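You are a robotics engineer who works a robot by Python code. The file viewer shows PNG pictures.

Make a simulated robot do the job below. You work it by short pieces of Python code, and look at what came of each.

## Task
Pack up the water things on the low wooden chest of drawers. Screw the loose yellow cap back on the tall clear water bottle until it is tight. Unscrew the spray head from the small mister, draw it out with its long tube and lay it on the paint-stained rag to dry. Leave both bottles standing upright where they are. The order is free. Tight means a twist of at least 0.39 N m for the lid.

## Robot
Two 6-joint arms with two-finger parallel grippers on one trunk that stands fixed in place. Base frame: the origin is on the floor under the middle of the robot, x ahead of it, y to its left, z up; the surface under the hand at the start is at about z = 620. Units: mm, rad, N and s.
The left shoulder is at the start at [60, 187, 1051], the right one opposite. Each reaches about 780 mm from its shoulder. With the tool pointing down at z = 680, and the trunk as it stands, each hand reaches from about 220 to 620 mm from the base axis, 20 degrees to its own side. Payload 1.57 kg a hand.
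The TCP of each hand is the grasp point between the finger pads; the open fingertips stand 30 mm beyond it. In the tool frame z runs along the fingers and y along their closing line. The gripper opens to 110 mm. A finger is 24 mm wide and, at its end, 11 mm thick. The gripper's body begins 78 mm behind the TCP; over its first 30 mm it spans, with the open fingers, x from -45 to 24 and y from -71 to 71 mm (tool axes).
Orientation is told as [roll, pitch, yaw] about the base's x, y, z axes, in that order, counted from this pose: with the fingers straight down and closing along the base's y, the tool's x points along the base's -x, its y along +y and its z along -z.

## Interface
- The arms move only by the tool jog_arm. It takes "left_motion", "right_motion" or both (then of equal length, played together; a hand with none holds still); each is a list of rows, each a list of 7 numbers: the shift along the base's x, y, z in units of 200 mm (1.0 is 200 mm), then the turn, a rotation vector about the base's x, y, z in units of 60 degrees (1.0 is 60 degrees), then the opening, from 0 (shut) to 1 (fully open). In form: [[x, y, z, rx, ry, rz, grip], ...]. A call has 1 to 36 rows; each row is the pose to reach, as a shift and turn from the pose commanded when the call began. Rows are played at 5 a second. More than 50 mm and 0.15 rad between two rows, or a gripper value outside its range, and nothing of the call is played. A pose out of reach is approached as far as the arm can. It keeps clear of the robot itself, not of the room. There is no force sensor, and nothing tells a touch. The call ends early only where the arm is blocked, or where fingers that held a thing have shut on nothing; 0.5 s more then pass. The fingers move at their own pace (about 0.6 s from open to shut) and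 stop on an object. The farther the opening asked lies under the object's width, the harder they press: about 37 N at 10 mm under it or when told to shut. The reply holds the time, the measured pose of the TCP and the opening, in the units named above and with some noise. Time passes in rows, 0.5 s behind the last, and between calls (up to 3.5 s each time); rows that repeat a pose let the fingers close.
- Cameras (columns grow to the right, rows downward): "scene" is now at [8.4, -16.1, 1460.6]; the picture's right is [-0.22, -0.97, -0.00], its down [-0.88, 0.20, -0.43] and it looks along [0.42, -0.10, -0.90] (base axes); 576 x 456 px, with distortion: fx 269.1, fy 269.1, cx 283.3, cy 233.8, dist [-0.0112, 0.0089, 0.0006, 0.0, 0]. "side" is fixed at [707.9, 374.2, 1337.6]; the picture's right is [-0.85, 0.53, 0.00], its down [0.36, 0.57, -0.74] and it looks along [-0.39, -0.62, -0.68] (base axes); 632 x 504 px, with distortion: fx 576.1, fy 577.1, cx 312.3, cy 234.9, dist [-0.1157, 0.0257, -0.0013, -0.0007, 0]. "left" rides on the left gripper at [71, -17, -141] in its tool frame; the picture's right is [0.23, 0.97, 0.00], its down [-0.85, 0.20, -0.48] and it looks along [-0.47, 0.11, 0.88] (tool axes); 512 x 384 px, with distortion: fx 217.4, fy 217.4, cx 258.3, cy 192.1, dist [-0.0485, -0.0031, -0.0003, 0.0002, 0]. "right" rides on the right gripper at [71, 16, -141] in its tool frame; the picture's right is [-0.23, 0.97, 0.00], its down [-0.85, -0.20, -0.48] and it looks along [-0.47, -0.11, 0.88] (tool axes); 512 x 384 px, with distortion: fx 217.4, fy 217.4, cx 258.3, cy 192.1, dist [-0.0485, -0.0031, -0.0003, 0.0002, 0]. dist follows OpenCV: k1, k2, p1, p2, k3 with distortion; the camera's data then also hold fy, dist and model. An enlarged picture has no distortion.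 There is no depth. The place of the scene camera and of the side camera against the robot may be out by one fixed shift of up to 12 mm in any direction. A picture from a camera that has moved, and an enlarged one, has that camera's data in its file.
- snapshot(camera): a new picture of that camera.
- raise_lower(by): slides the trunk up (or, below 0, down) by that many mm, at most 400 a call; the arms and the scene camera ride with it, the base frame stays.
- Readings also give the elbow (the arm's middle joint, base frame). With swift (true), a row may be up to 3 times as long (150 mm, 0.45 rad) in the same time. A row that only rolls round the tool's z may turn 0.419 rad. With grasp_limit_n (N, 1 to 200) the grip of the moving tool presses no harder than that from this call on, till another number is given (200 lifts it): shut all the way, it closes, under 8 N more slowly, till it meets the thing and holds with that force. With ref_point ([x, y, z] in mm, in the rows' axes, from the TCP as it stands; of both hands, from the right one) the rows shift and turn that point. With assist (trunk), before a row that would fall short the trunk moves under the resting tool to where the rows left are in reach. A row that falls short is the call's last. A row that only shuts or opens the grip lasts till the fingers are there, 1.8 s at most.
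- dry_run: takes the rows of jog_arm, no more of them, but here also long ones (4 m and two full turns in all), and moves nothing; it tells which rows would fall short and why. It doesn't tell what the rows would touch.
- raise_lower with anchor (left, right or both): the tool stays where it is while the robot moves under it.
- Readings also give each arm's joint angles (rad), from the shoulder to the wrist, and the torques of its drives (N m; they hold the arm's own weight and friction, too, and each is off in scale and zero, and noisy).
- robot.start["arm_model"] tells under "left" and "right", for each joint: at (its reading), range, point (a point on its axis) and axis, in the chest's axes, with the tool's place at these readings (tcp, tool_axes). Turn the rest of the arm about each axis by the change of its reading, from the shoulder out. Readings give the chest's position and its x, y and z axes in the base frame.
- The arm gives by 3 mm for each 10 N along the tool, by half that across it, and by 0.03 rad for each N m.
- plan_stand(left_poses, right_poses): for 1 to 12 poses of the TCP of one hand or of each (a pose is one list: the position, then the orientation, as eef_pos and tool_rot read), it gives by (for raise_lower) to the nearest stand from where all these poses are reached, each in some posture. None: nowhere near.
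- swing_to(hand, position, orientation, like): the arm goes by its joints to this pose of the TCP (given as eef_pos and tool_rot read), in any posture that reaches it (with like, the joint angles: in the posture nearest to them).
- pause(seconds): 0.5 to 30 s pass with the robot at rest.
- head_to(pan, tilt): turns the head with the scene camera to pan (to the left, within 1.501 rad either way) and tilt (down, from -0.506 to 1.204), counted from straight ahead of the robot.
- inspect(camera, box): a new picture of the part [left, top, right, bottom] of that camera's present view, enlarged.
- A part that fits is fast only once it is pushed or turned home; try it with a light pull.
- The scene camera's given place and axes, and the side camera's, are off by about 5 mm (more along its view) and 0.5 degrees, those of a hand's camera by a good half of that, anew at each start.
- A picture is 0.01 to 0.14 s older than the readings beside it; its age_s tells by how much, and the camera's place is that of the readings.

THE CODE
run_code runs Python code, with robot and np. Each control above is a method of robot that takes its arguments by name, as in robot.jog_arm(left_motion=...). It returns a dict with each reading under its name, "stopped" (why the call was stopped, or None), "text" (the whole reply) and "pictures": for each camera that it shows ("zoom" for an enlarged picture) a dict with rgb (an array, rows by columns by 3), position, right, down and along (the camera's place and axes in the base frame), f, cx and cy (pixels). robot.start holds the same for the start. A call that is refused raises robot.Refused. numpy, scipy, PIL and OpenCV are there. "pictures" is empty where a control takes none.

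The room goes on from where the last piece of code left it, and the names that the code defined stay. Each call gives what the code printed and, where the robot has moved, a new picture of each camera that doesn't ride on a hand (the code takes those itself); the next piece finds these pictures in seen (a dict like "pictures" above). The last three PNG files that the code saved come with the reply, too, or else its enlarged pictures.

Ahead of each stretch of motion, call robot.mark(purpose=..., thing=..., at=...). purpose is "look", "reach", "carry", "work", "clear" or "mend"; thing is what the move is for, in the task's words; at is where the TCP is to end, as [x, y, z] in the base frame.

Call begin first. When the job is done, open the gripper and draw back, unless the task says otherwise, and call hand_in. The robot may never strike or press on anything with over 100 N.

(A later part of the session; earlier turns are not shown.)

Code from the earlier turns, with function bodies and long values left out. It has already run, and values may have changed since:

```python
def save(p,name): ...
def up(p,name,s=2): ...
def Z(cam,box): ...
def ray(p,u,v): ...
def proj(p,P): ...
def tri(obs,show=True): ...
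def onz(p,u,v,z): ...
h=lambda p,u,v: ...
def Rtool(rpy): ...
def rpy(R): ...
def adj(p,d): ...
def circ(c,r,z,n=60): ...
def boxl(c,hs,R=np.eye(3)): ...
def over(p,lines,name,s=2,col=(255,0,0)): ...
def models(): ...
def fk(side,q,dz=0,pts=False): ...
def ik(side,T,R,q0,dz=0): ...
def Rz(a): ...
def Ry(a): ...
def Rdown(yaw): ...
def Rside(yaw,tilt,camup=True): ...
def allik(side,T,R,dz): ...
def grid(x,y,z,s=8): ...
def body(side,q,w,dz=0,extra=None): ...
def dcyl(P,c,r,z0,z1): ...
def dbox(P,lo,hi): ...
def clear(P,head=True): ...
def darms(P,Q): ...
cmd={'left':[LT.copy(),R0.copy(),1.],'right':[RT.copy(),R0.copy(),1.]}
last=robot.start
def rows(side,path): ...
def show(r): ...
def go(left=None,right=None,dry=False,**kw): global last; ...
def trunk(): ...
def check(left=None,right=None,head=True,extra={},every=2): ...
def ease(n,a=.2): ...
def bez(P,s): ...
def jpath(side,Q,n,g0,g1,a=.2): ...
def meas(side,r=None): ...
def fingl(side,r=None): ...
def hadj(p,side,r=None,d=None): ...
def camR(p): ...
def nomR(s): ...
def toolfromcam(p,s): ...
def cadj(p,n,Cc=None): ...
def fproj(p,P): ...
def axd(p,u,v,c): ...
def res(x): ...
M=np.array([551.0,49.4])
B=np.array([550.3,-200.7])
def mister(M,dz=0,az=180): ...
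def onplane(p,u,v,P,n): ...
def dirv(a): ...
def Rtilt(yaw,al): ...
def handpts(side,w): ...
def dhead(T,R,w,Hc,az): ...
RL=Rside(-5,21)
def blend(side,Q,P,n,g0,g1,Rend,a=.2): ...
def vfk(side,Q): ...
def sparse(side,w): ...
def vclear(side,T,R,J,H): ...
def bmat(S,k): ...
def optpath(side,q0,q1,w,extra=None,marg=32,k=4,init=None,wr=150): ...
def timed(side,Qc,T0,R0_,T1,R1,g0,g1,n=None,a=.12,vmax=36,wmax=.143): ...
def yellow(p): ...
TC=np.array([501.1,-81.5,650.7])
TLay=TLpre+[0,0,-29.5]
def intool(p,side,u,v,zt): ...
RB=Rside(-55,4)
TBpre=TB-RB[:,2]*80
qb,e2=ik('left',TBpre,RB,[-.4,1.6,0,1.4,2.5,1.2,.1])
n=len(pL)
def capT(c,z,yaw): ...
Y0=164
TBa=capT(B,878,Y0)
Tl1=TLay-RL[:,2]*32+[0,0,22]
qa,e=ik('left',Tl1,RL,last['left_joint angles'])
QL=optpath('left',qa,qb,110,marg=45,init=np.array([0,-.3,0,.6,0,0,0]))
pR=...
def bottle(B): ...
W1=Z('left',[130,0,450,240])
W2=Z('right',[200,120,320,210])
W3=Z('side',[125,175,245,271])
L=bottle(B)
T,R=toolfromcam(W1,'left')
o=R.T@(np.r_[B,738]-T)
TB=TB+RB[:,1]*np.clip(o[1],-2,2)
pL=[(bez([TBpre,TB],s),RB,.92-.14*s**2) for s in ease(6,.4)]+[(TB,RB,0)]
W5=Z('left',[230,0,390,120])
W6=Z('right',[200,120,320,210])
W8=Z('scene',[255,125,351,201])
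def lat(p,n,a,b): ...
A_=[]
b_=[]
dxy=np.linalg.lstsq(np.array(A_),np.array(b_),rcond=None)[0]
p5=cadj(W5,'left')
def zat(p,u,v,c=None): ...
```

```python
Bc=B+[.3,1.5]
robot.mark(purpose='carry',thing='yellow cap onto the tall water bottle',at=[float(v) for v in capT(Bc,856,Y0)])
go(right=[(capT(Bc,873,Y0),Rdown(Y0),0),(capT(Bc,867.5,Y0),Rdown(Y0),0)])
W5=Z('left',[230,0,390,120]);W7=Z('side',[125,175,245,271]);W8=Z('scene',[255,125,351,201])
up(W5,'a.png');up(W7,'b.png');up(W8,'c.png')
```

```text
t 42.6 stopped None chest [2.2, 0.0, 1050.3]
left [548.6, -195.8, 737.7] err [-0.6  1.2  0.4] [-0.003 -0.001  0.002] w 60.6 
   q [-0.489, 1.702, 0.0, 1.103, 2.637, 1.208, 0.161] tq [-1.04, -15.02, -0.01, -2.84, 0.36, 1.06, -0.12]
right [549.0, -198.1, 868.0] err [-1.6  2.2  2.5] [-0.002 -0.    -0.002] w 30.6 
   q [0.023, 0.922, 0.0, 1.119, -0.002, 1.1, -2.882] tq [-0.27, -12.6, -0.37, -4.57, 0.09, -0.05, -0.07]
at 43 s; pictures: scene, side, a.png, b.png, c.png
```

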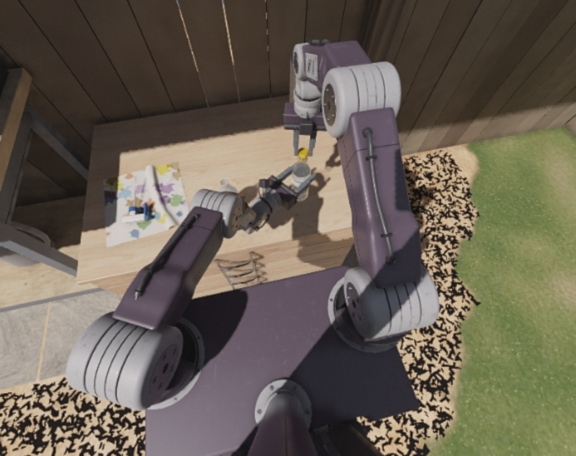

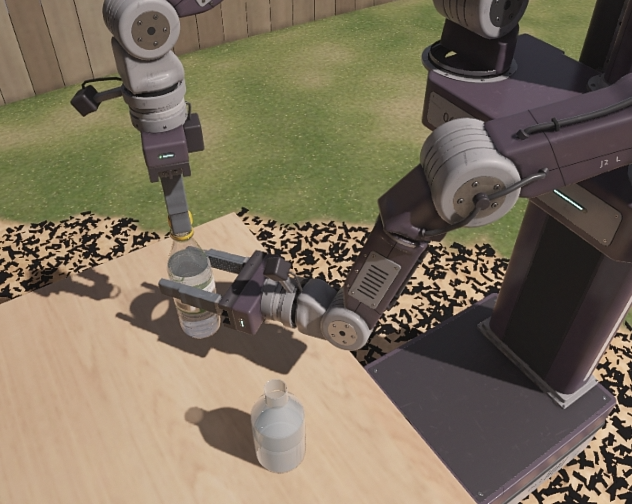

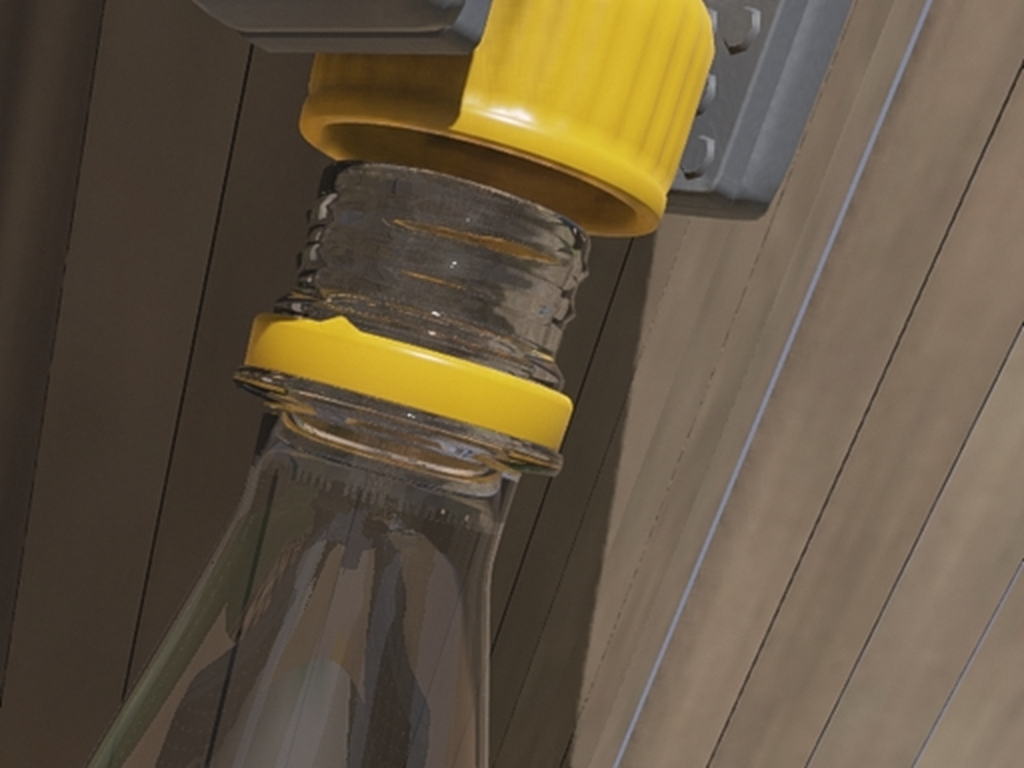

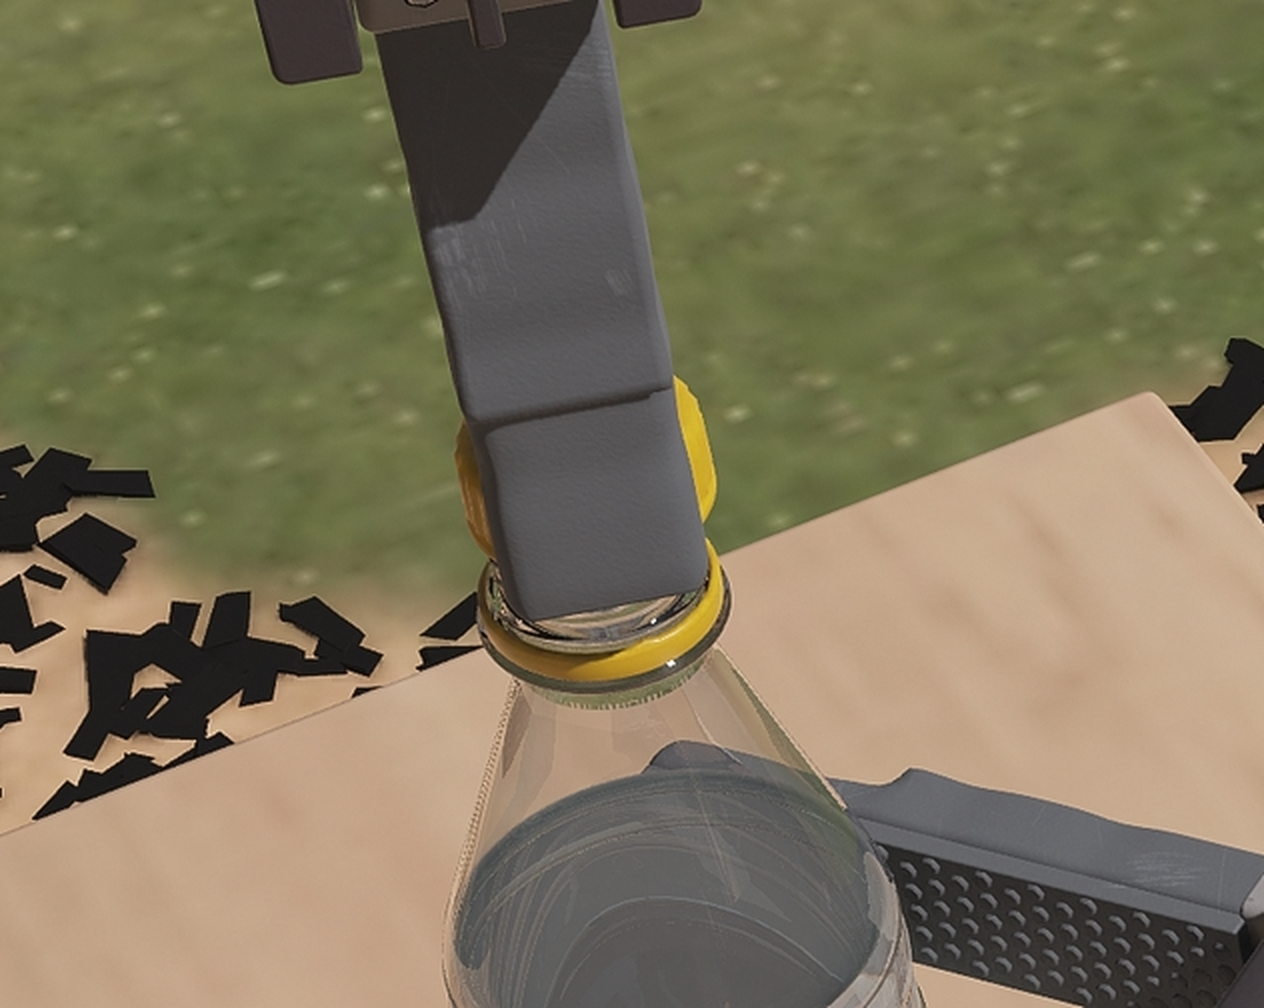

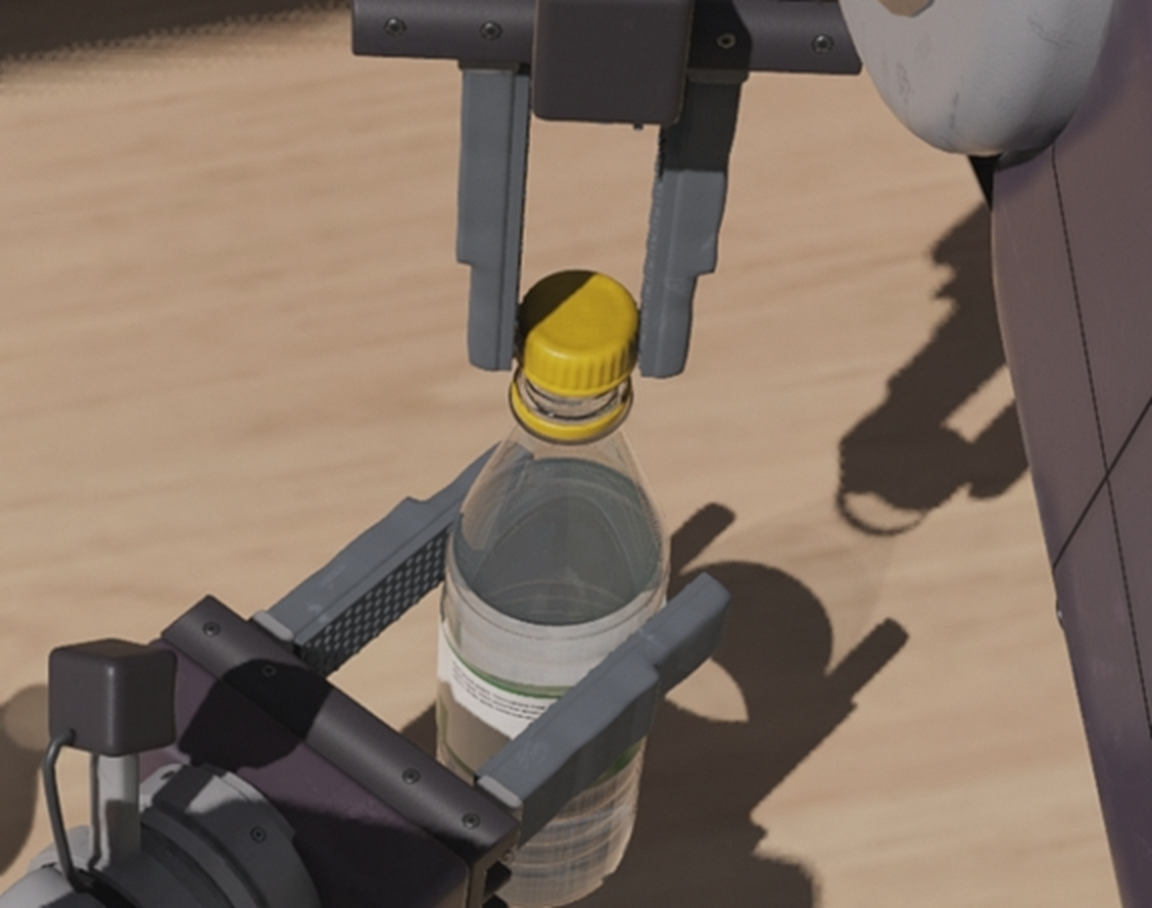

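```python
A_=[];b_=[]
for p,n_,cap,ring in((W8,'scene',((516,340),(639,325)),((509,395),(633,395))),(W7,'side',((455,465),(717,475)),((476,615),(733,590))),(W5,'left',((299,122),(667,203)),((250,340),(567,425)))):
    c1=lat(p,n_,*cap);c2=lat(p,n_,*ring);print(n_,c1,c2);A_.append(c1[2]);b_.append(c1[0]-c2[0])
dxy=np.linalg.lstsq(np.array(A_),np.array(b_),rcond=None)[0];print(dxy,np.array(A_)@dxy-b_)
p5=cadj(W5,'left');print(zat(p5,303,134),zat(p5,660,222),zat(p5,255,316),zat(p5,573,404))
assert np.linalg.norm(dxy)<2.5
Bc=Bc-dxy
go(right=[(capT(Bc,z,Y0),Rdown(Y0),0) for z in(866.5,863.5,860,857)])
W5=Z('left',[230,0,390,120]);W7=Z('side',[125,175,245,271]);W8=Z('scene',[255,125,351,201])
up(W5,'a.png');up(W8,'c.png')
```

```text
scene (np.float64(0.9648764196072879), np.float64(15.174787789356538), array([0.3209, 0.9467])) (np.float64(1.105927020336388), np.float64(15.864982280151025), array([0.3207, 0.9468]))
side (np.float64(-1.0312353153450884), np.float64(15.874600790816668), array([ 0.9631, -0.2677])) (np.float64(0.13266112293679022), np.float64(16.32147940299673), array([ 0.9636, -0.2658]))
left (np.float64(-2.311993032817133), np.float64(16.3034873687525), array([0.8812, 0.4585])) (np.float64(-1.2482698437676678), np.float64(15.3963716565045), array([0.8784, 0.4655]))
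[-1.2141  0.2009] [-0.0584 -0.0592  0.086 ]
[ 561.5 -193.2  836.1] [ 532.9 -207.3  836.8] [ 562.  -192.7  822.6] [ 534.9 -206.8  822.6]
t 43.5 stopped None chest [1.1, -0.8, 1050.6]
left [548.4, -195.5, 737.7] err [-0.8  1.5  0.4] [-0.003 -0.003  0.   ] w 60.6 
   q [-0.489, 1.703, 0.0, 1.1, 2.639, 1.208, 0.161] tq [-1.48, -14.92, -0.04, -3.37, -0.01, 1.58, -0.01]
right [549.6, -199.2, 859.9] err [-2.2  1.3  4.9] [-0.002 -0.002 -0.002] w 30.6 
   q [0.021, 0.939, 0.0, 1.122, -0.003, 1.077, -2.88] tq [-0.92, -9.25, -0.2, -2.48, 0.29, -0.04, -0.05]
at 44 s; pictures: scene, side, a.png, c.png
```

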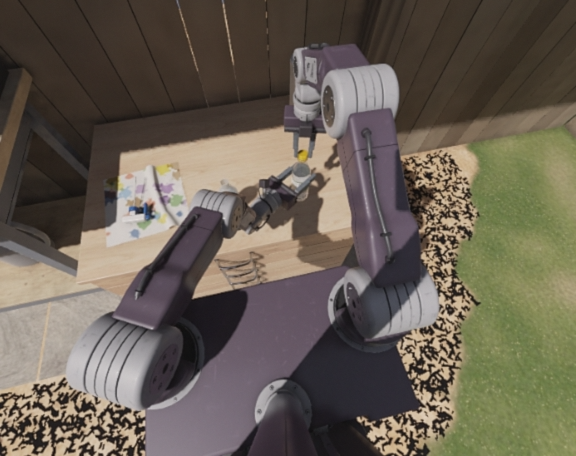

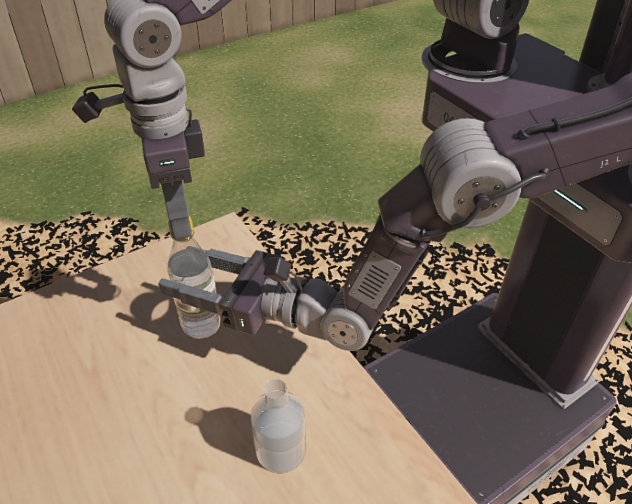

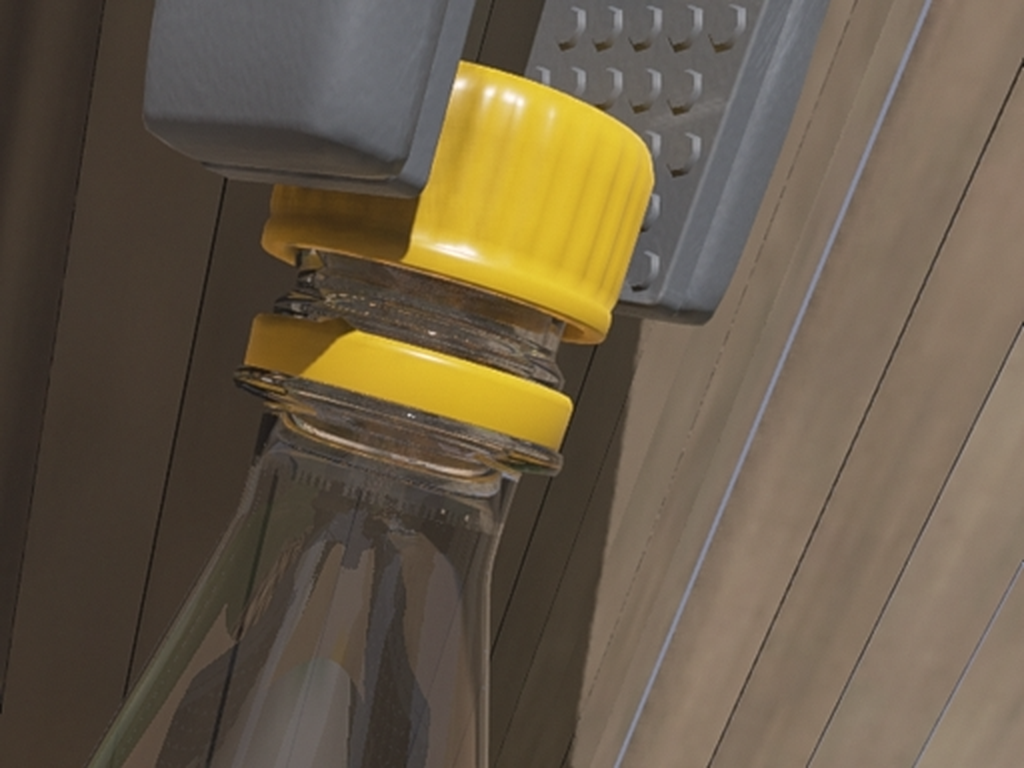

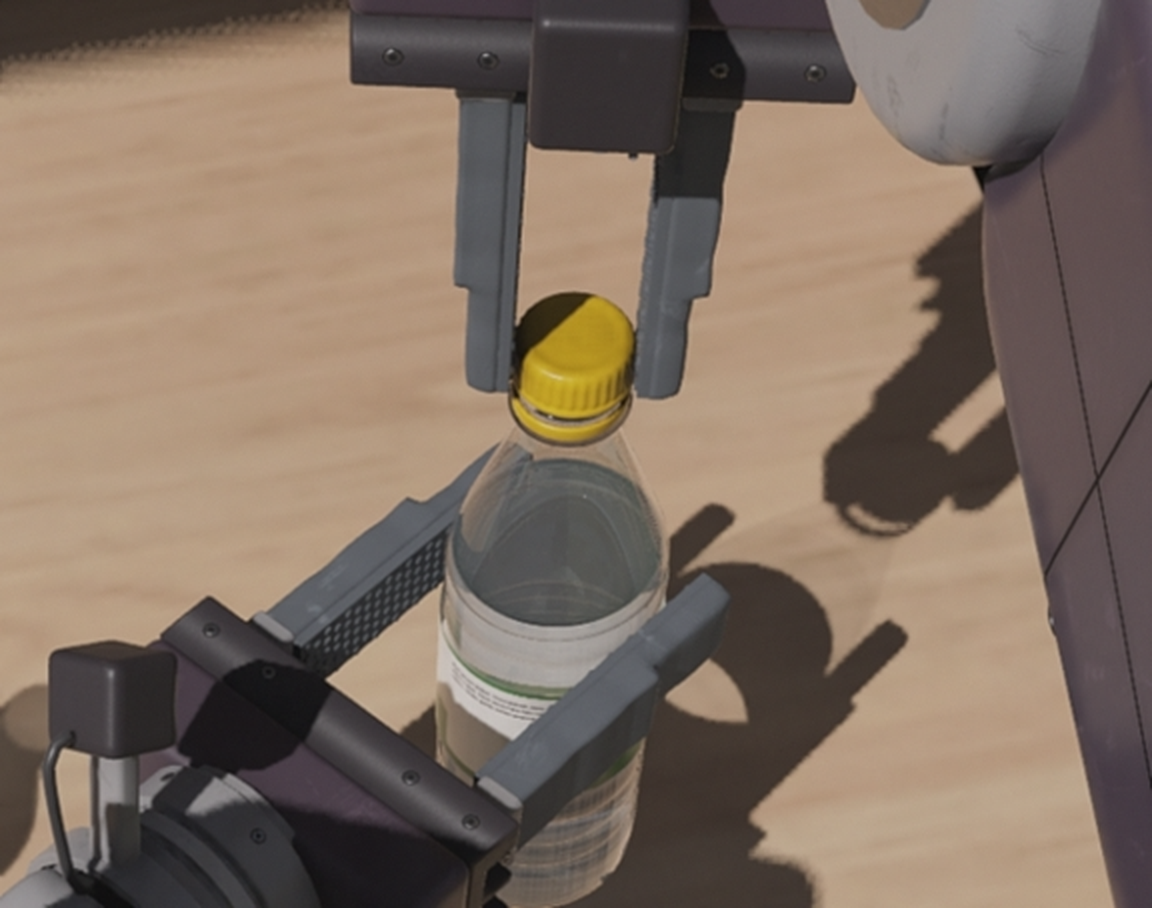

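```python
def capz(W):
    # gap between cap rim and ring along the front of the neck
    p=dict(p5);m=yellow(W);o=np.array(p['position']);c=B-1.3*np.array([.88,.47]);d=(o[:2]-c);d/=np.linalg.norm(d)
    zs=np.arange(815,845,.1);uv=proj(p,np.c_[np.tile(c+15.3*d,(len(zs),1)),zs]);ok=uv[:,1]>0
    v=np.array([m[int(round(b)),int(round(a))] for a,b in uv[ok]]).astype(int);return zs[1:ok.sum()][np.diff(v)!=0].round(1)
print(capz(W5))
robot.mark(purpose='work',thing='yellow cap',at=[float(v) for v in capT(Bc,853,Y0-300)])
def scr(a): return (capT(Bc,857-4.5*a/360,Y0-a),Rdown(Y0-a),0)
go(right=[scr(a) for a in(6,20,40,60,80,100,120,140,160,180,200)])
W5=Z('left',[230,0,390,120]);W6=Z('right',[200,120,320,210])
print(capz(W5));up(W5,'a.png');up(W6,'c.png')
```

```text
[818.8 822.4 822.7 823.2 827.9 829.4 830.2 838.6 840.1 841.1]
t 46.2 stopped None chest [0.8, -0.6, 1050.5]
left [549.7, -196.6, 738.0] err [0.5 0.4 0.7] [0.003 0.006 0.002] w 60.6 
   q [-0.49, 1.698, 0.0, 1.101, 2.635, 1.194, 0.166] tq [-1.99, -13.99, -0.06, -3.19, -0.11, 1.79, -0.17]
right [551.2, -201.3, 857.6] err [-3.4  0.5  5.1] [0.002 0.007 0.002] w 30.6 
   q [0.028, 0.962, 0.0, 1.086, 0.002, 1.1, 0.597] tq [0.35, -9.62, -0.89, -3.45, -0.42, -0.88, 0.06]
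[818.6 822.4 822.7 823.2 825.7 827.1 827.9 838.9]
at 46 s; pictures: scene, side, a.png, c.png
```

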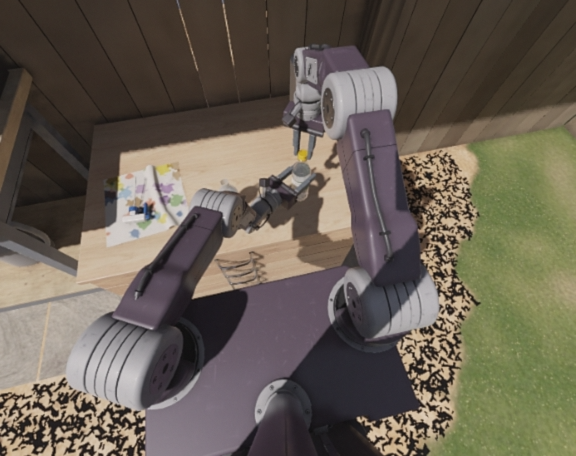

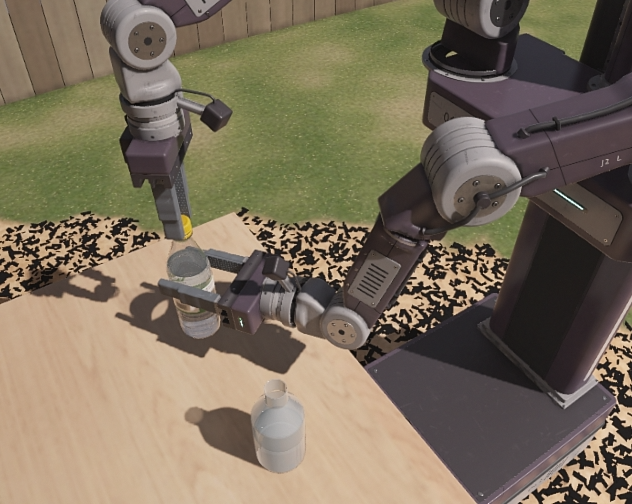

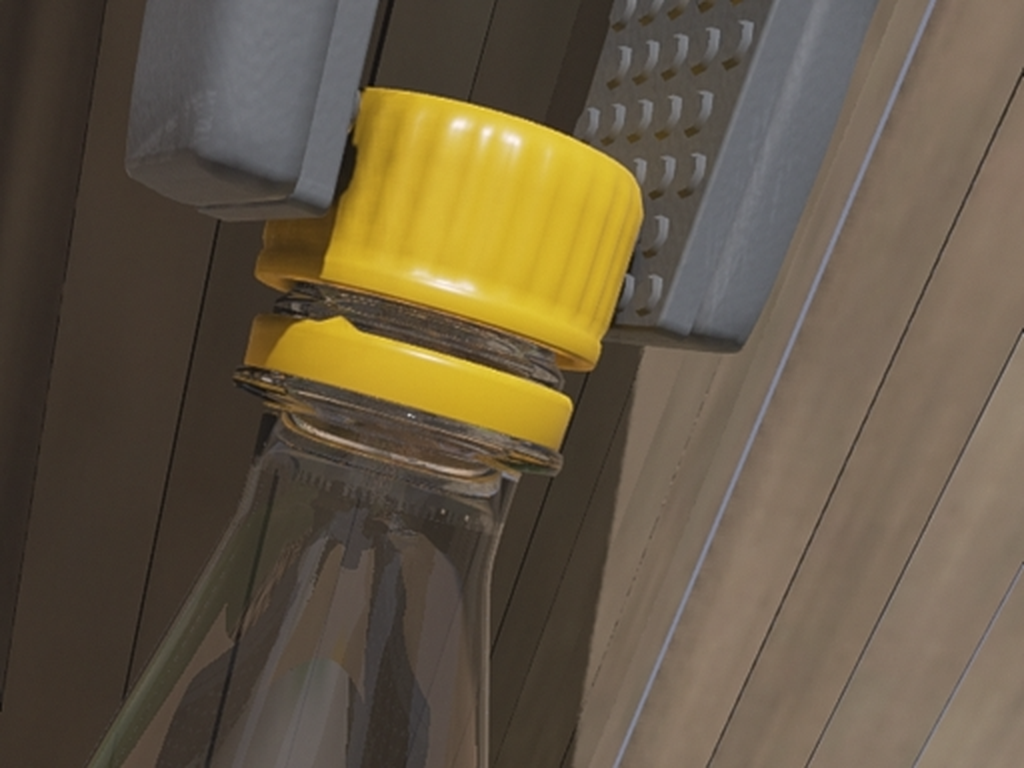

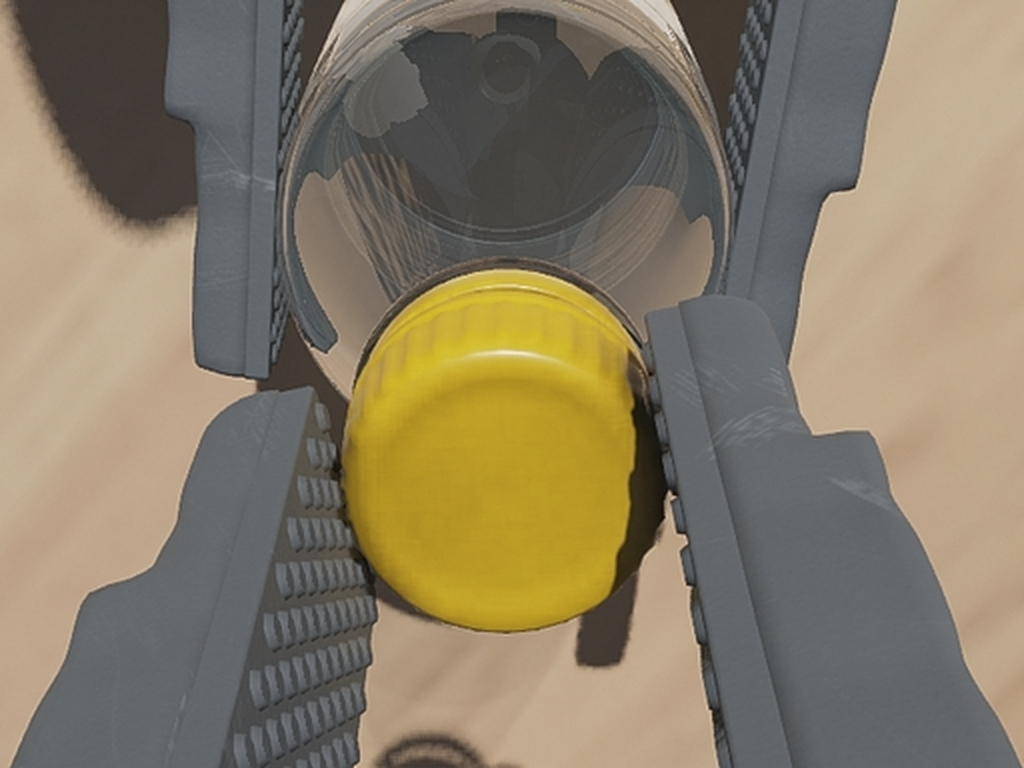

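```python
Bc=Bc-(Rdown(Y0)@np.array([.6,0,0]))[:2];CO=np.array([1.0,0,0])
def scr(a): return (capT(Bc,857-4.1*a/360,Y0-a),Rdown(Y0-a),0)
go(right=[scr(a) for a in(215,233,251,268)])
if abs(last['right_joint torques'][6])<.3:
    go(right=[scr(a) for a in(284,300)])
if abs(last['right_joint torques'][6])<.3:
    go(right=[scr(a) for a in(317,334)])
W5=Z('left',[230,0,390,120]);W6=Z('right',[200,120,320,210])
print(capz(W5));up(W5,'a.png');up(W6,'c.png')
```

```text
t 47.7 stopped None chest [1.0, -0.5, 1050.5]
left [548.3, -196.3, 737.5] err [-0.9  0.7  0.2] [ 0.001 -0.001 -0.017] w 60.7 
   q [-0.48, 1.705, 0.0, 1.086, 2.606, 1.197, 0.175] tq [-3.06, -14.9, 0.1, -3.52, -0.04, 1.97, -0.06]
right [550.3, -198.8, 857.3] err [-2.2  2.9  5.4] [0.    0.001 0.027] w 30.6 
   q [0.026, 0.951, 0.0, 1.112, 0.0, 1.08, 1.763] tq [-0.19, -9.31, -0.74, -3.37, 0.3, -0.88, 0.74]
[818.6 822.4 822.7 823.2 824.7 826.3 827.4 836.2 837.2 838.3]
at 48 s; pictures: scene, side, a.png, c.png
```

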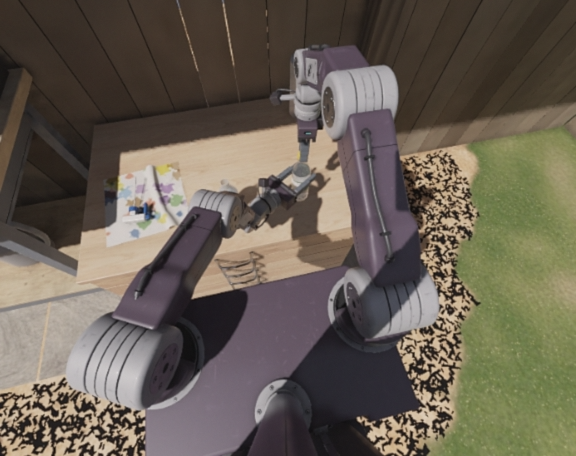

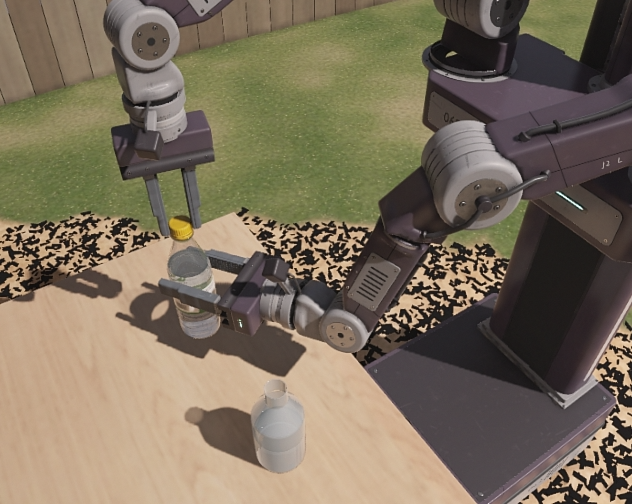

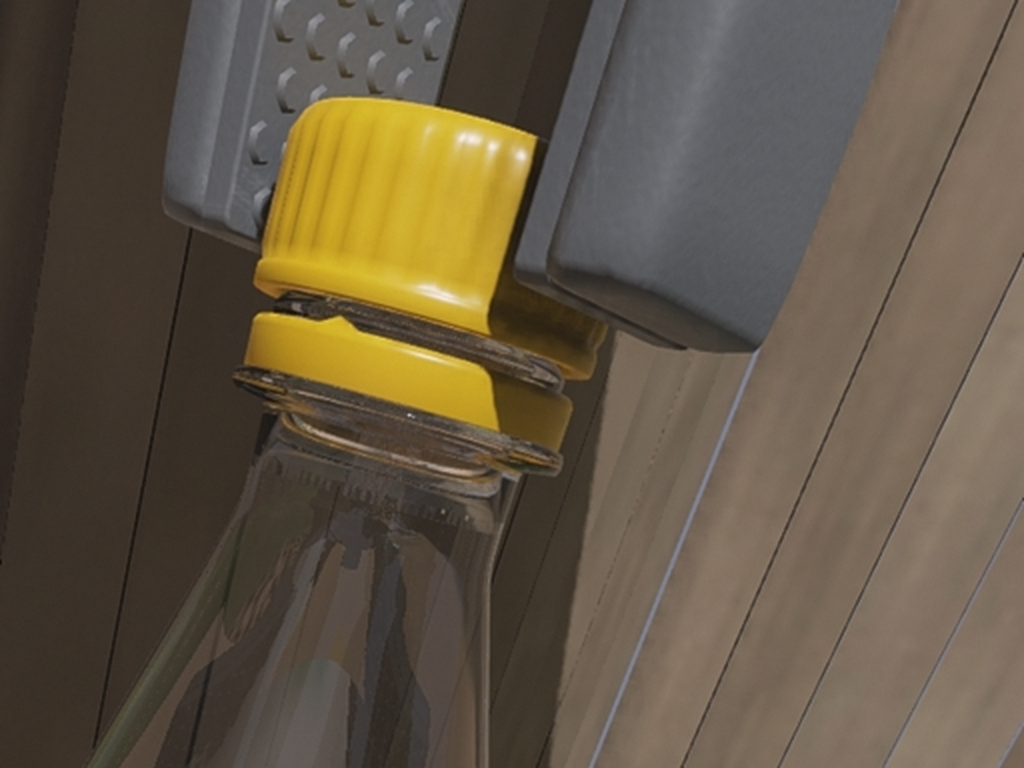

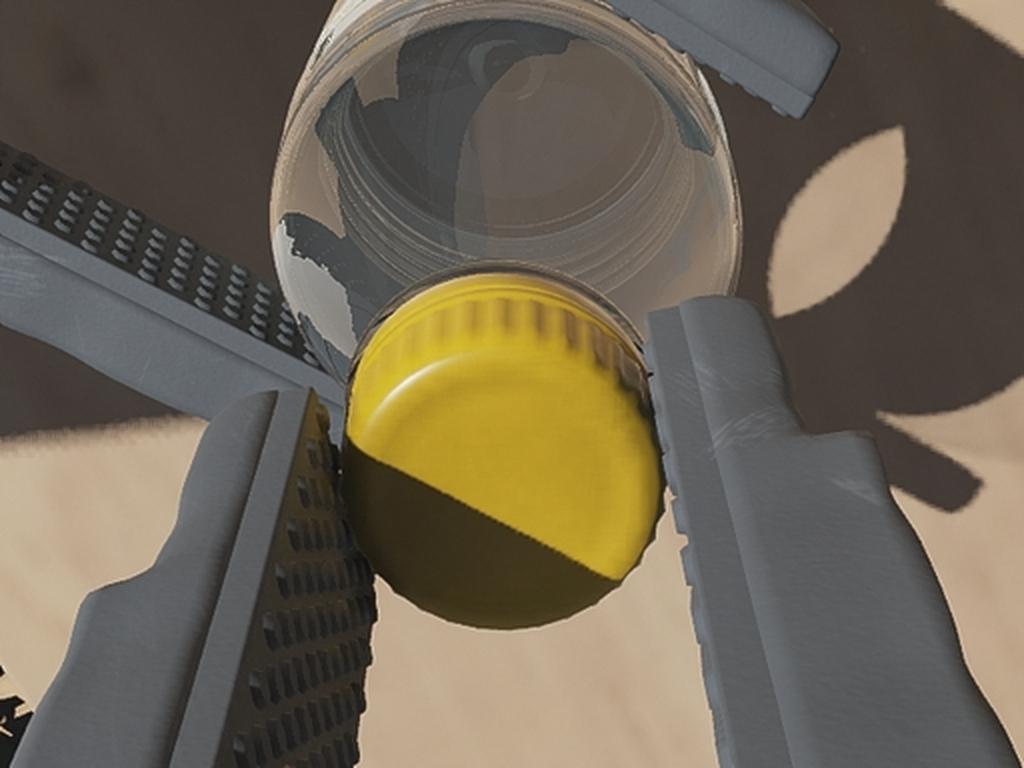

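```python
last=robot.pause(seconds=.5);show(last)
W5=Z('left',[230,0,390,120]);W7=Z('side',[125,185,245,281]);print(capz(W5));up(W7,'a.png')
```

```text
t 48.2 stopped None chest [1.1, -0.4, 1050.5]
left [548.3, -196.3, 737.5] err [-0.9  0.7  0.2] [-0.    -0.001 -0.018] w 60.7 
   q [-0.48, 1.705, 0.0, 1.086, 2.606, 1.197, 0.175] tq [-3.04, -15.0, 0.09, -3.38, -0.09, 1.84, -0.02]
right [550.3, -198.8, 857.3] err [-2.2  2.9  5.4] [0.001 0.003 0.025] w 30.6 
   q [0.026, 0.951, 0.0, 1.11, 0.002, 1.082, 1.765] tq [0.29, -9.85, -0.71, -3.17, 0.26, -0.93, 0.74]
[818.6 822.4 822.7 823.2 824.8 826.3 827.4 836.2 837.2 838.3]
at 48 s; pictures: scene, side, a.png
```

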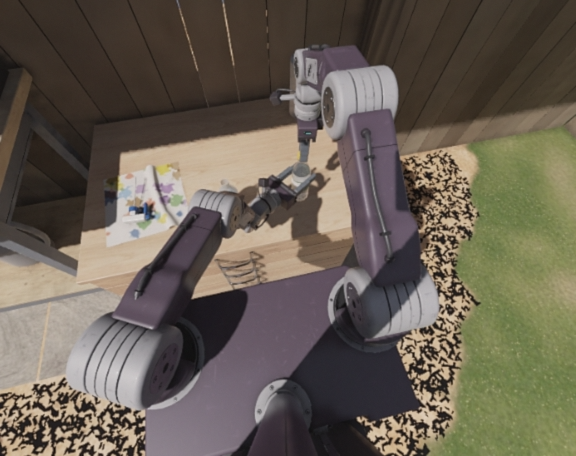

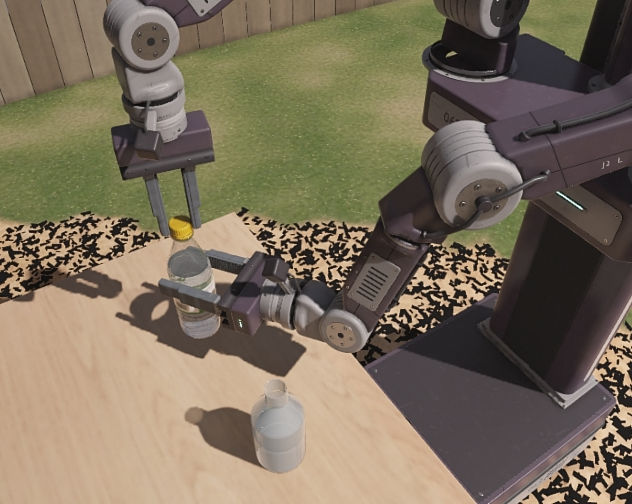

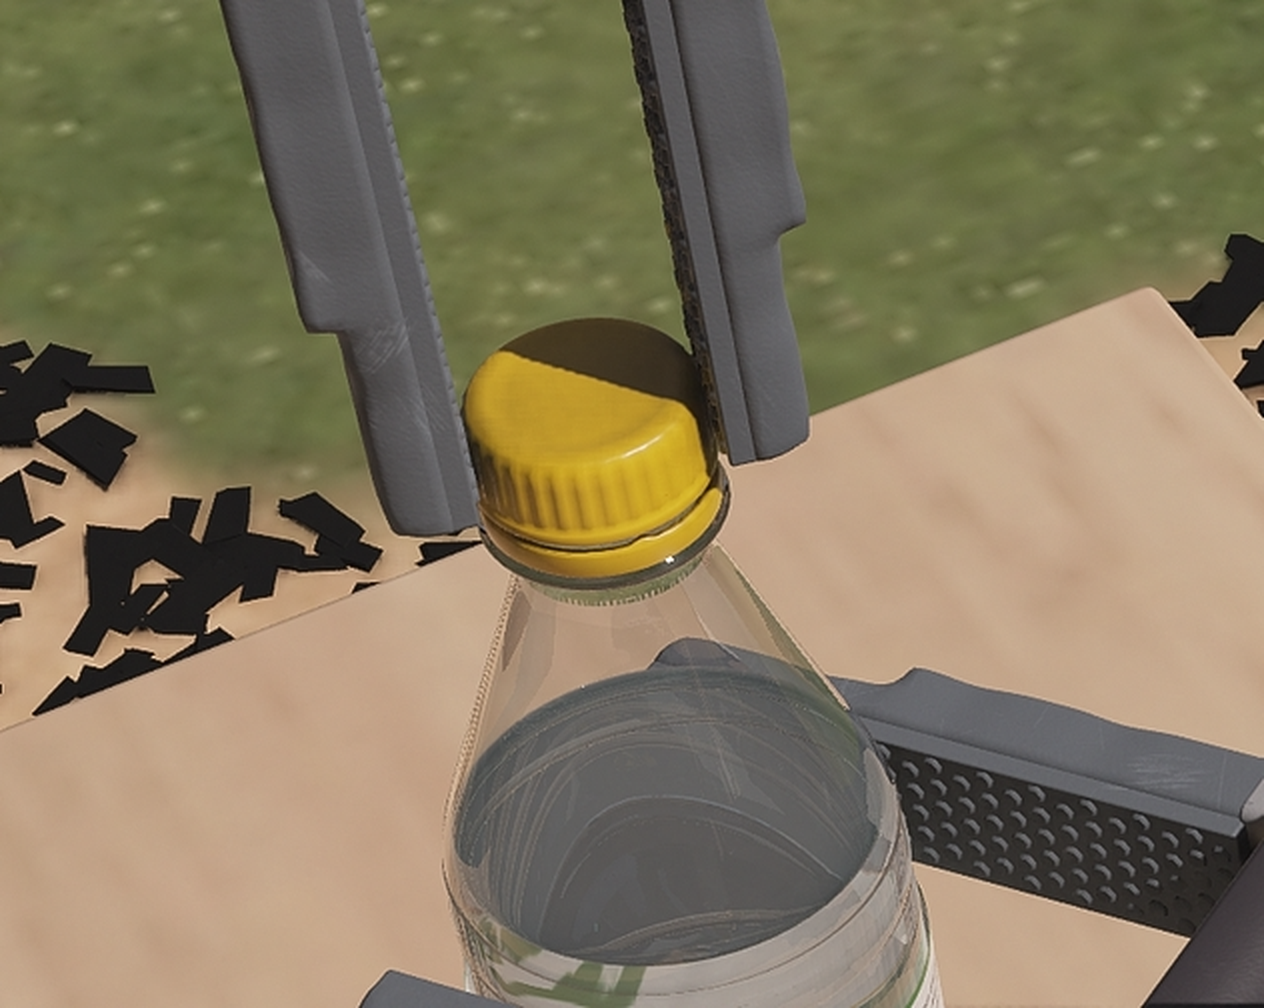

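```python
Tr,Rr,_=cmd['right'];Tr2=Tr+[-35,-15,100];Tl2=TB-RB[:,2]*115+[0,0,25]
S=ease(7,.35)
pR=[(bez([Tr,Tr+[0,0,60],Tr2],s),Rr,.6+.4*s) for s in S];pL=[(bez([TB,TB-RB[:,2]*60,Tl2],s),RB,1) for s in S]
check(pL,pR,head=False)
robot.mark(purpose='clear',thing='yellow cap and tall water bottle',at=[float(v) for v in Tr2])
go(right=[(Tr,Rr,.6)])
W5=Z('left',[230,0,390,120]);print(capz(W5));up(W5,'a.png')
go(left=[(TB,RB,1)])
go(pL,pR)
F1=Z('scene',[85,110,335,270]);F2=Z('side',[100,200,440,485]);up(F1,'b.png');over(cadj(F2,'side'),[circ(M,32.6,626),circ(B,31,628)],'c.png')
```

```text
0  l [544, -190, 738] [-0.48, 1.69, 1.14, 2.63, 1.22, 0.15] e0 [22, 60, 79, 65] r [552, -202, 860] [0.03, 0.96, 1.08, -0.0, 1.1, 1.78] e0 [14, 221, 210, 213] arms 75
2  l [522, -158, 745] [-0.43, 1.61, 1.38, 2.6, 1.37, 0.08] e0 [26, 45, 85, 71] r [547, -204, 897] [0.04, 0.88, 1.08, -0.0, 1.18, 1.78] e0 [37, 236, 247, 247] arms 110
4  l [497, -122, 759] [-0.36, 1.53, 1.62, 2.54, 1.51, -0.01] e0 [52, 44, 100, 95] r [531, -211, 934] [0.05, 0.77, 1.15, -0.0, 1.22, 1.76] e0 [69, 262, 284, 285] arms 135
6  l [483, -103, 770] [-0.31, 1.49, 1.74, 2.5, 1.57, -0.05] e0 [72, 46, 111, 116] r [517, -217, 952] [0.06, 0.7, 1.21, -0.0, 1.23, 1.75] e0 [86, 280, 301, 305] arms 143
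max step [np.float64(23.010137960684595), 0]
t 48.9 stopped None chest [1.9, -0.6, 1050.4]
left [548.2, -196.2, 737.5] err [-1.   0.8  0.2] [-0.002 -0.002  0.001] w 60.6 
   q [-0.49, 1.698, 0.0, 1.108, 2.641, 1.206, 0.157] tq [-2.39, -15.13, 0.06, -3.82, -0.06, 1.47, 0.0]
right [550.8, -200.3, 853.4] err [-1.7  1.4  1.5] [0.001 0.004 0.001] w 65.4 
   q [0.026, 0.96, 0.0, 1.107, 0.002, 1.077, 1.787] tq [-0.52, -13.17, -0.82, -3.8, 0.08, -0.07, 0.05]
[818.6 822.4 822.7 823.2 824.9 826.4 827.5 836.1 837.3 838.3]
t 50.0 stopped None chest [1.9, -0.8, 1050.5]
left [548.2, -196.4, 737.5] err [-1.   0.6  0.2] [ 0.002 -0.001  0.004] w 110.0 
   q [-0.49, 1.696, 0.0, 1.112, 2.641, 1.204, 0.155] tq [-1.96, -14.59, 0.01, -3.61, 0.24, 1.33, -0.08]
right [550.9, -200.5, 853.4] err [-1.6  1.2  1.5] [0.002 0.001 0.   ] w 65.4 
   q [0.026, 0.96, 0.0, 1.107, 0.002, 1.077, 1.789] tq [-0.74, -12.86, -0.88, -4.43, 0.12, 0.05, 0.0]
t 51.8 stopped None chest [1.7, -0.6, 1050.5]
left [482.7, -101.0, 770.8] err [-0.6  2.   0.4] [0.003 0.    0.007] w 110.0 
   q [-0.311, 1.485, 0.0, 1.759, 2.498, 1.583, -0.065] tq [-1.44, -13.72, 0.15, -1.17, -0.17, 1.48, -0.13]
right [517.3, -216.3, 953.7] err [-0.2  0.4  1.8] [-0.005  0.002 -0.002] w 107.6 
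   q [0.059, 0.689, 0.0, 1.218, -0.003, 1.232, 1.759] tq [-0.79, -11.02, -0.8, -4.99, 0.01, 0.18, 0.04]
at 52 s; pictures: scene, side, a.png, b.png, c.png
```

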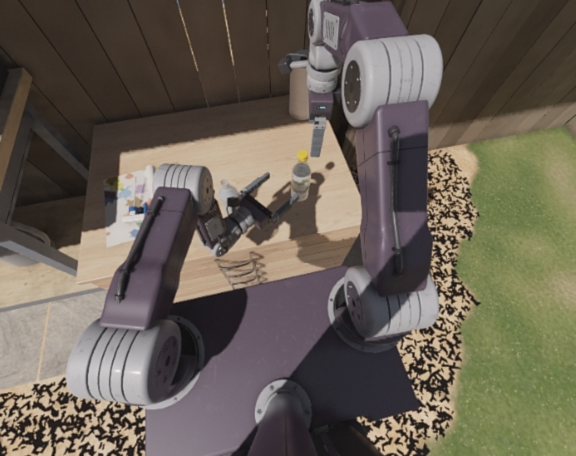

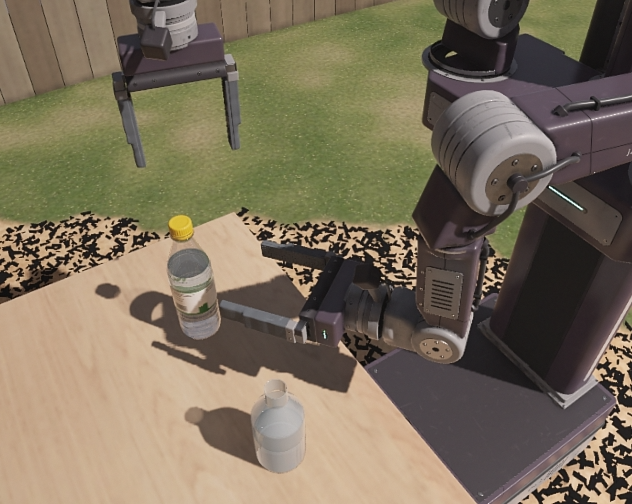

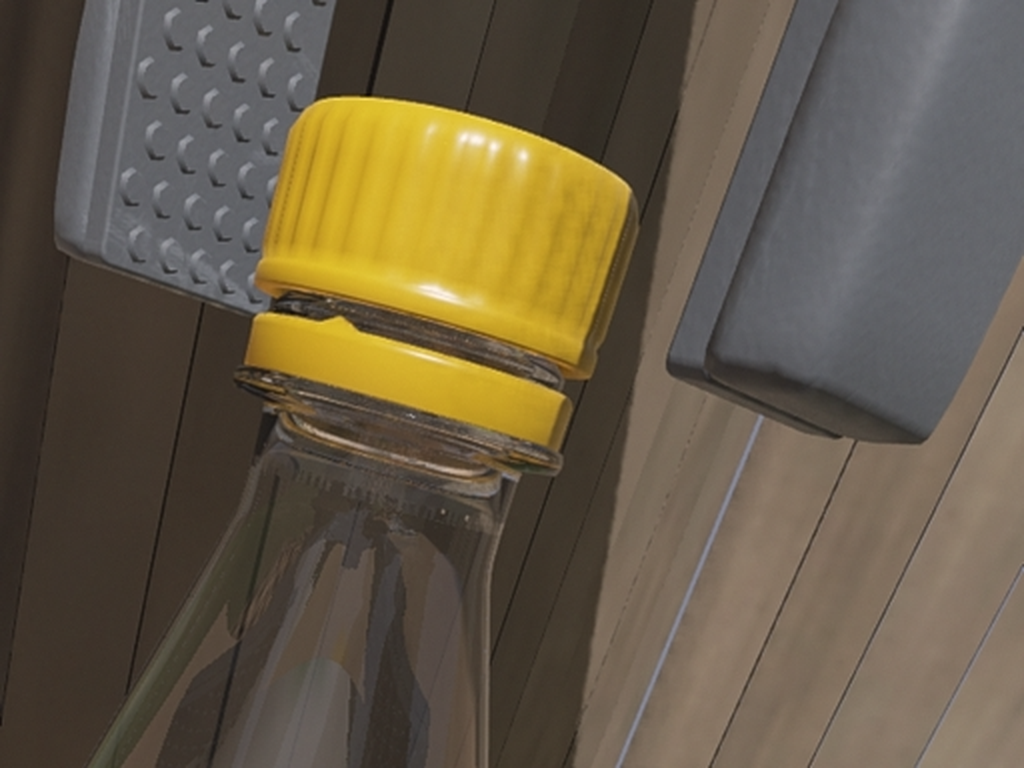

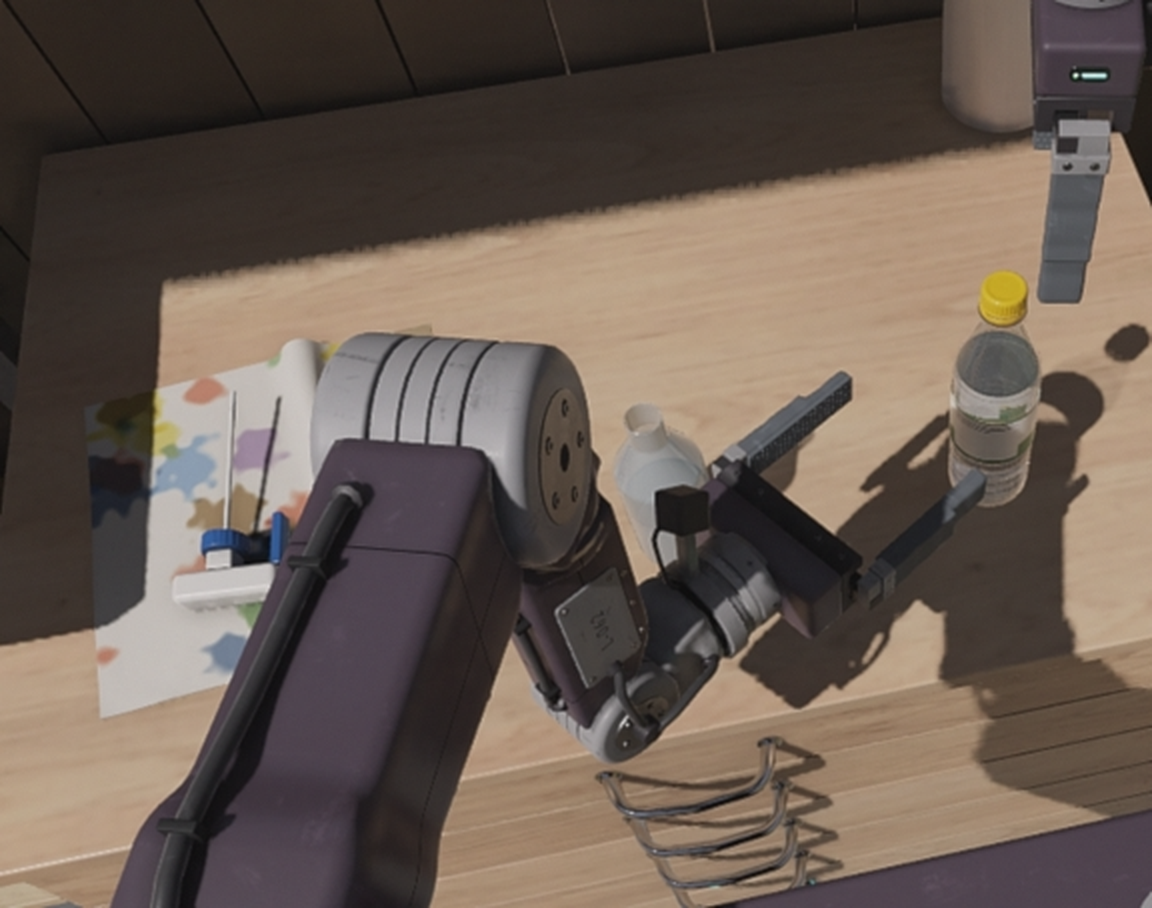

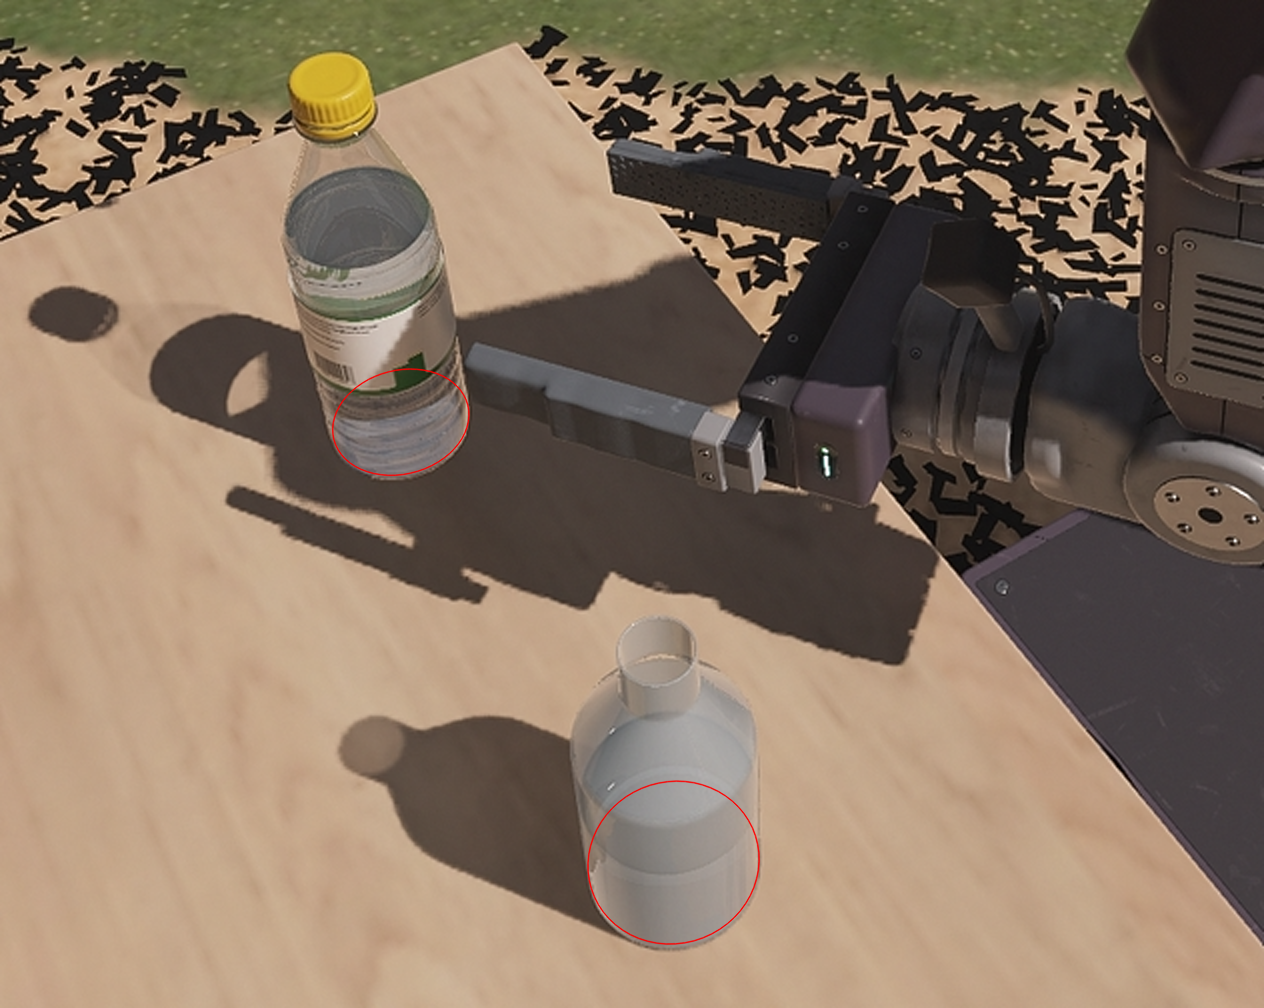

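Request:
hand_in()

```text
Handed in.
```

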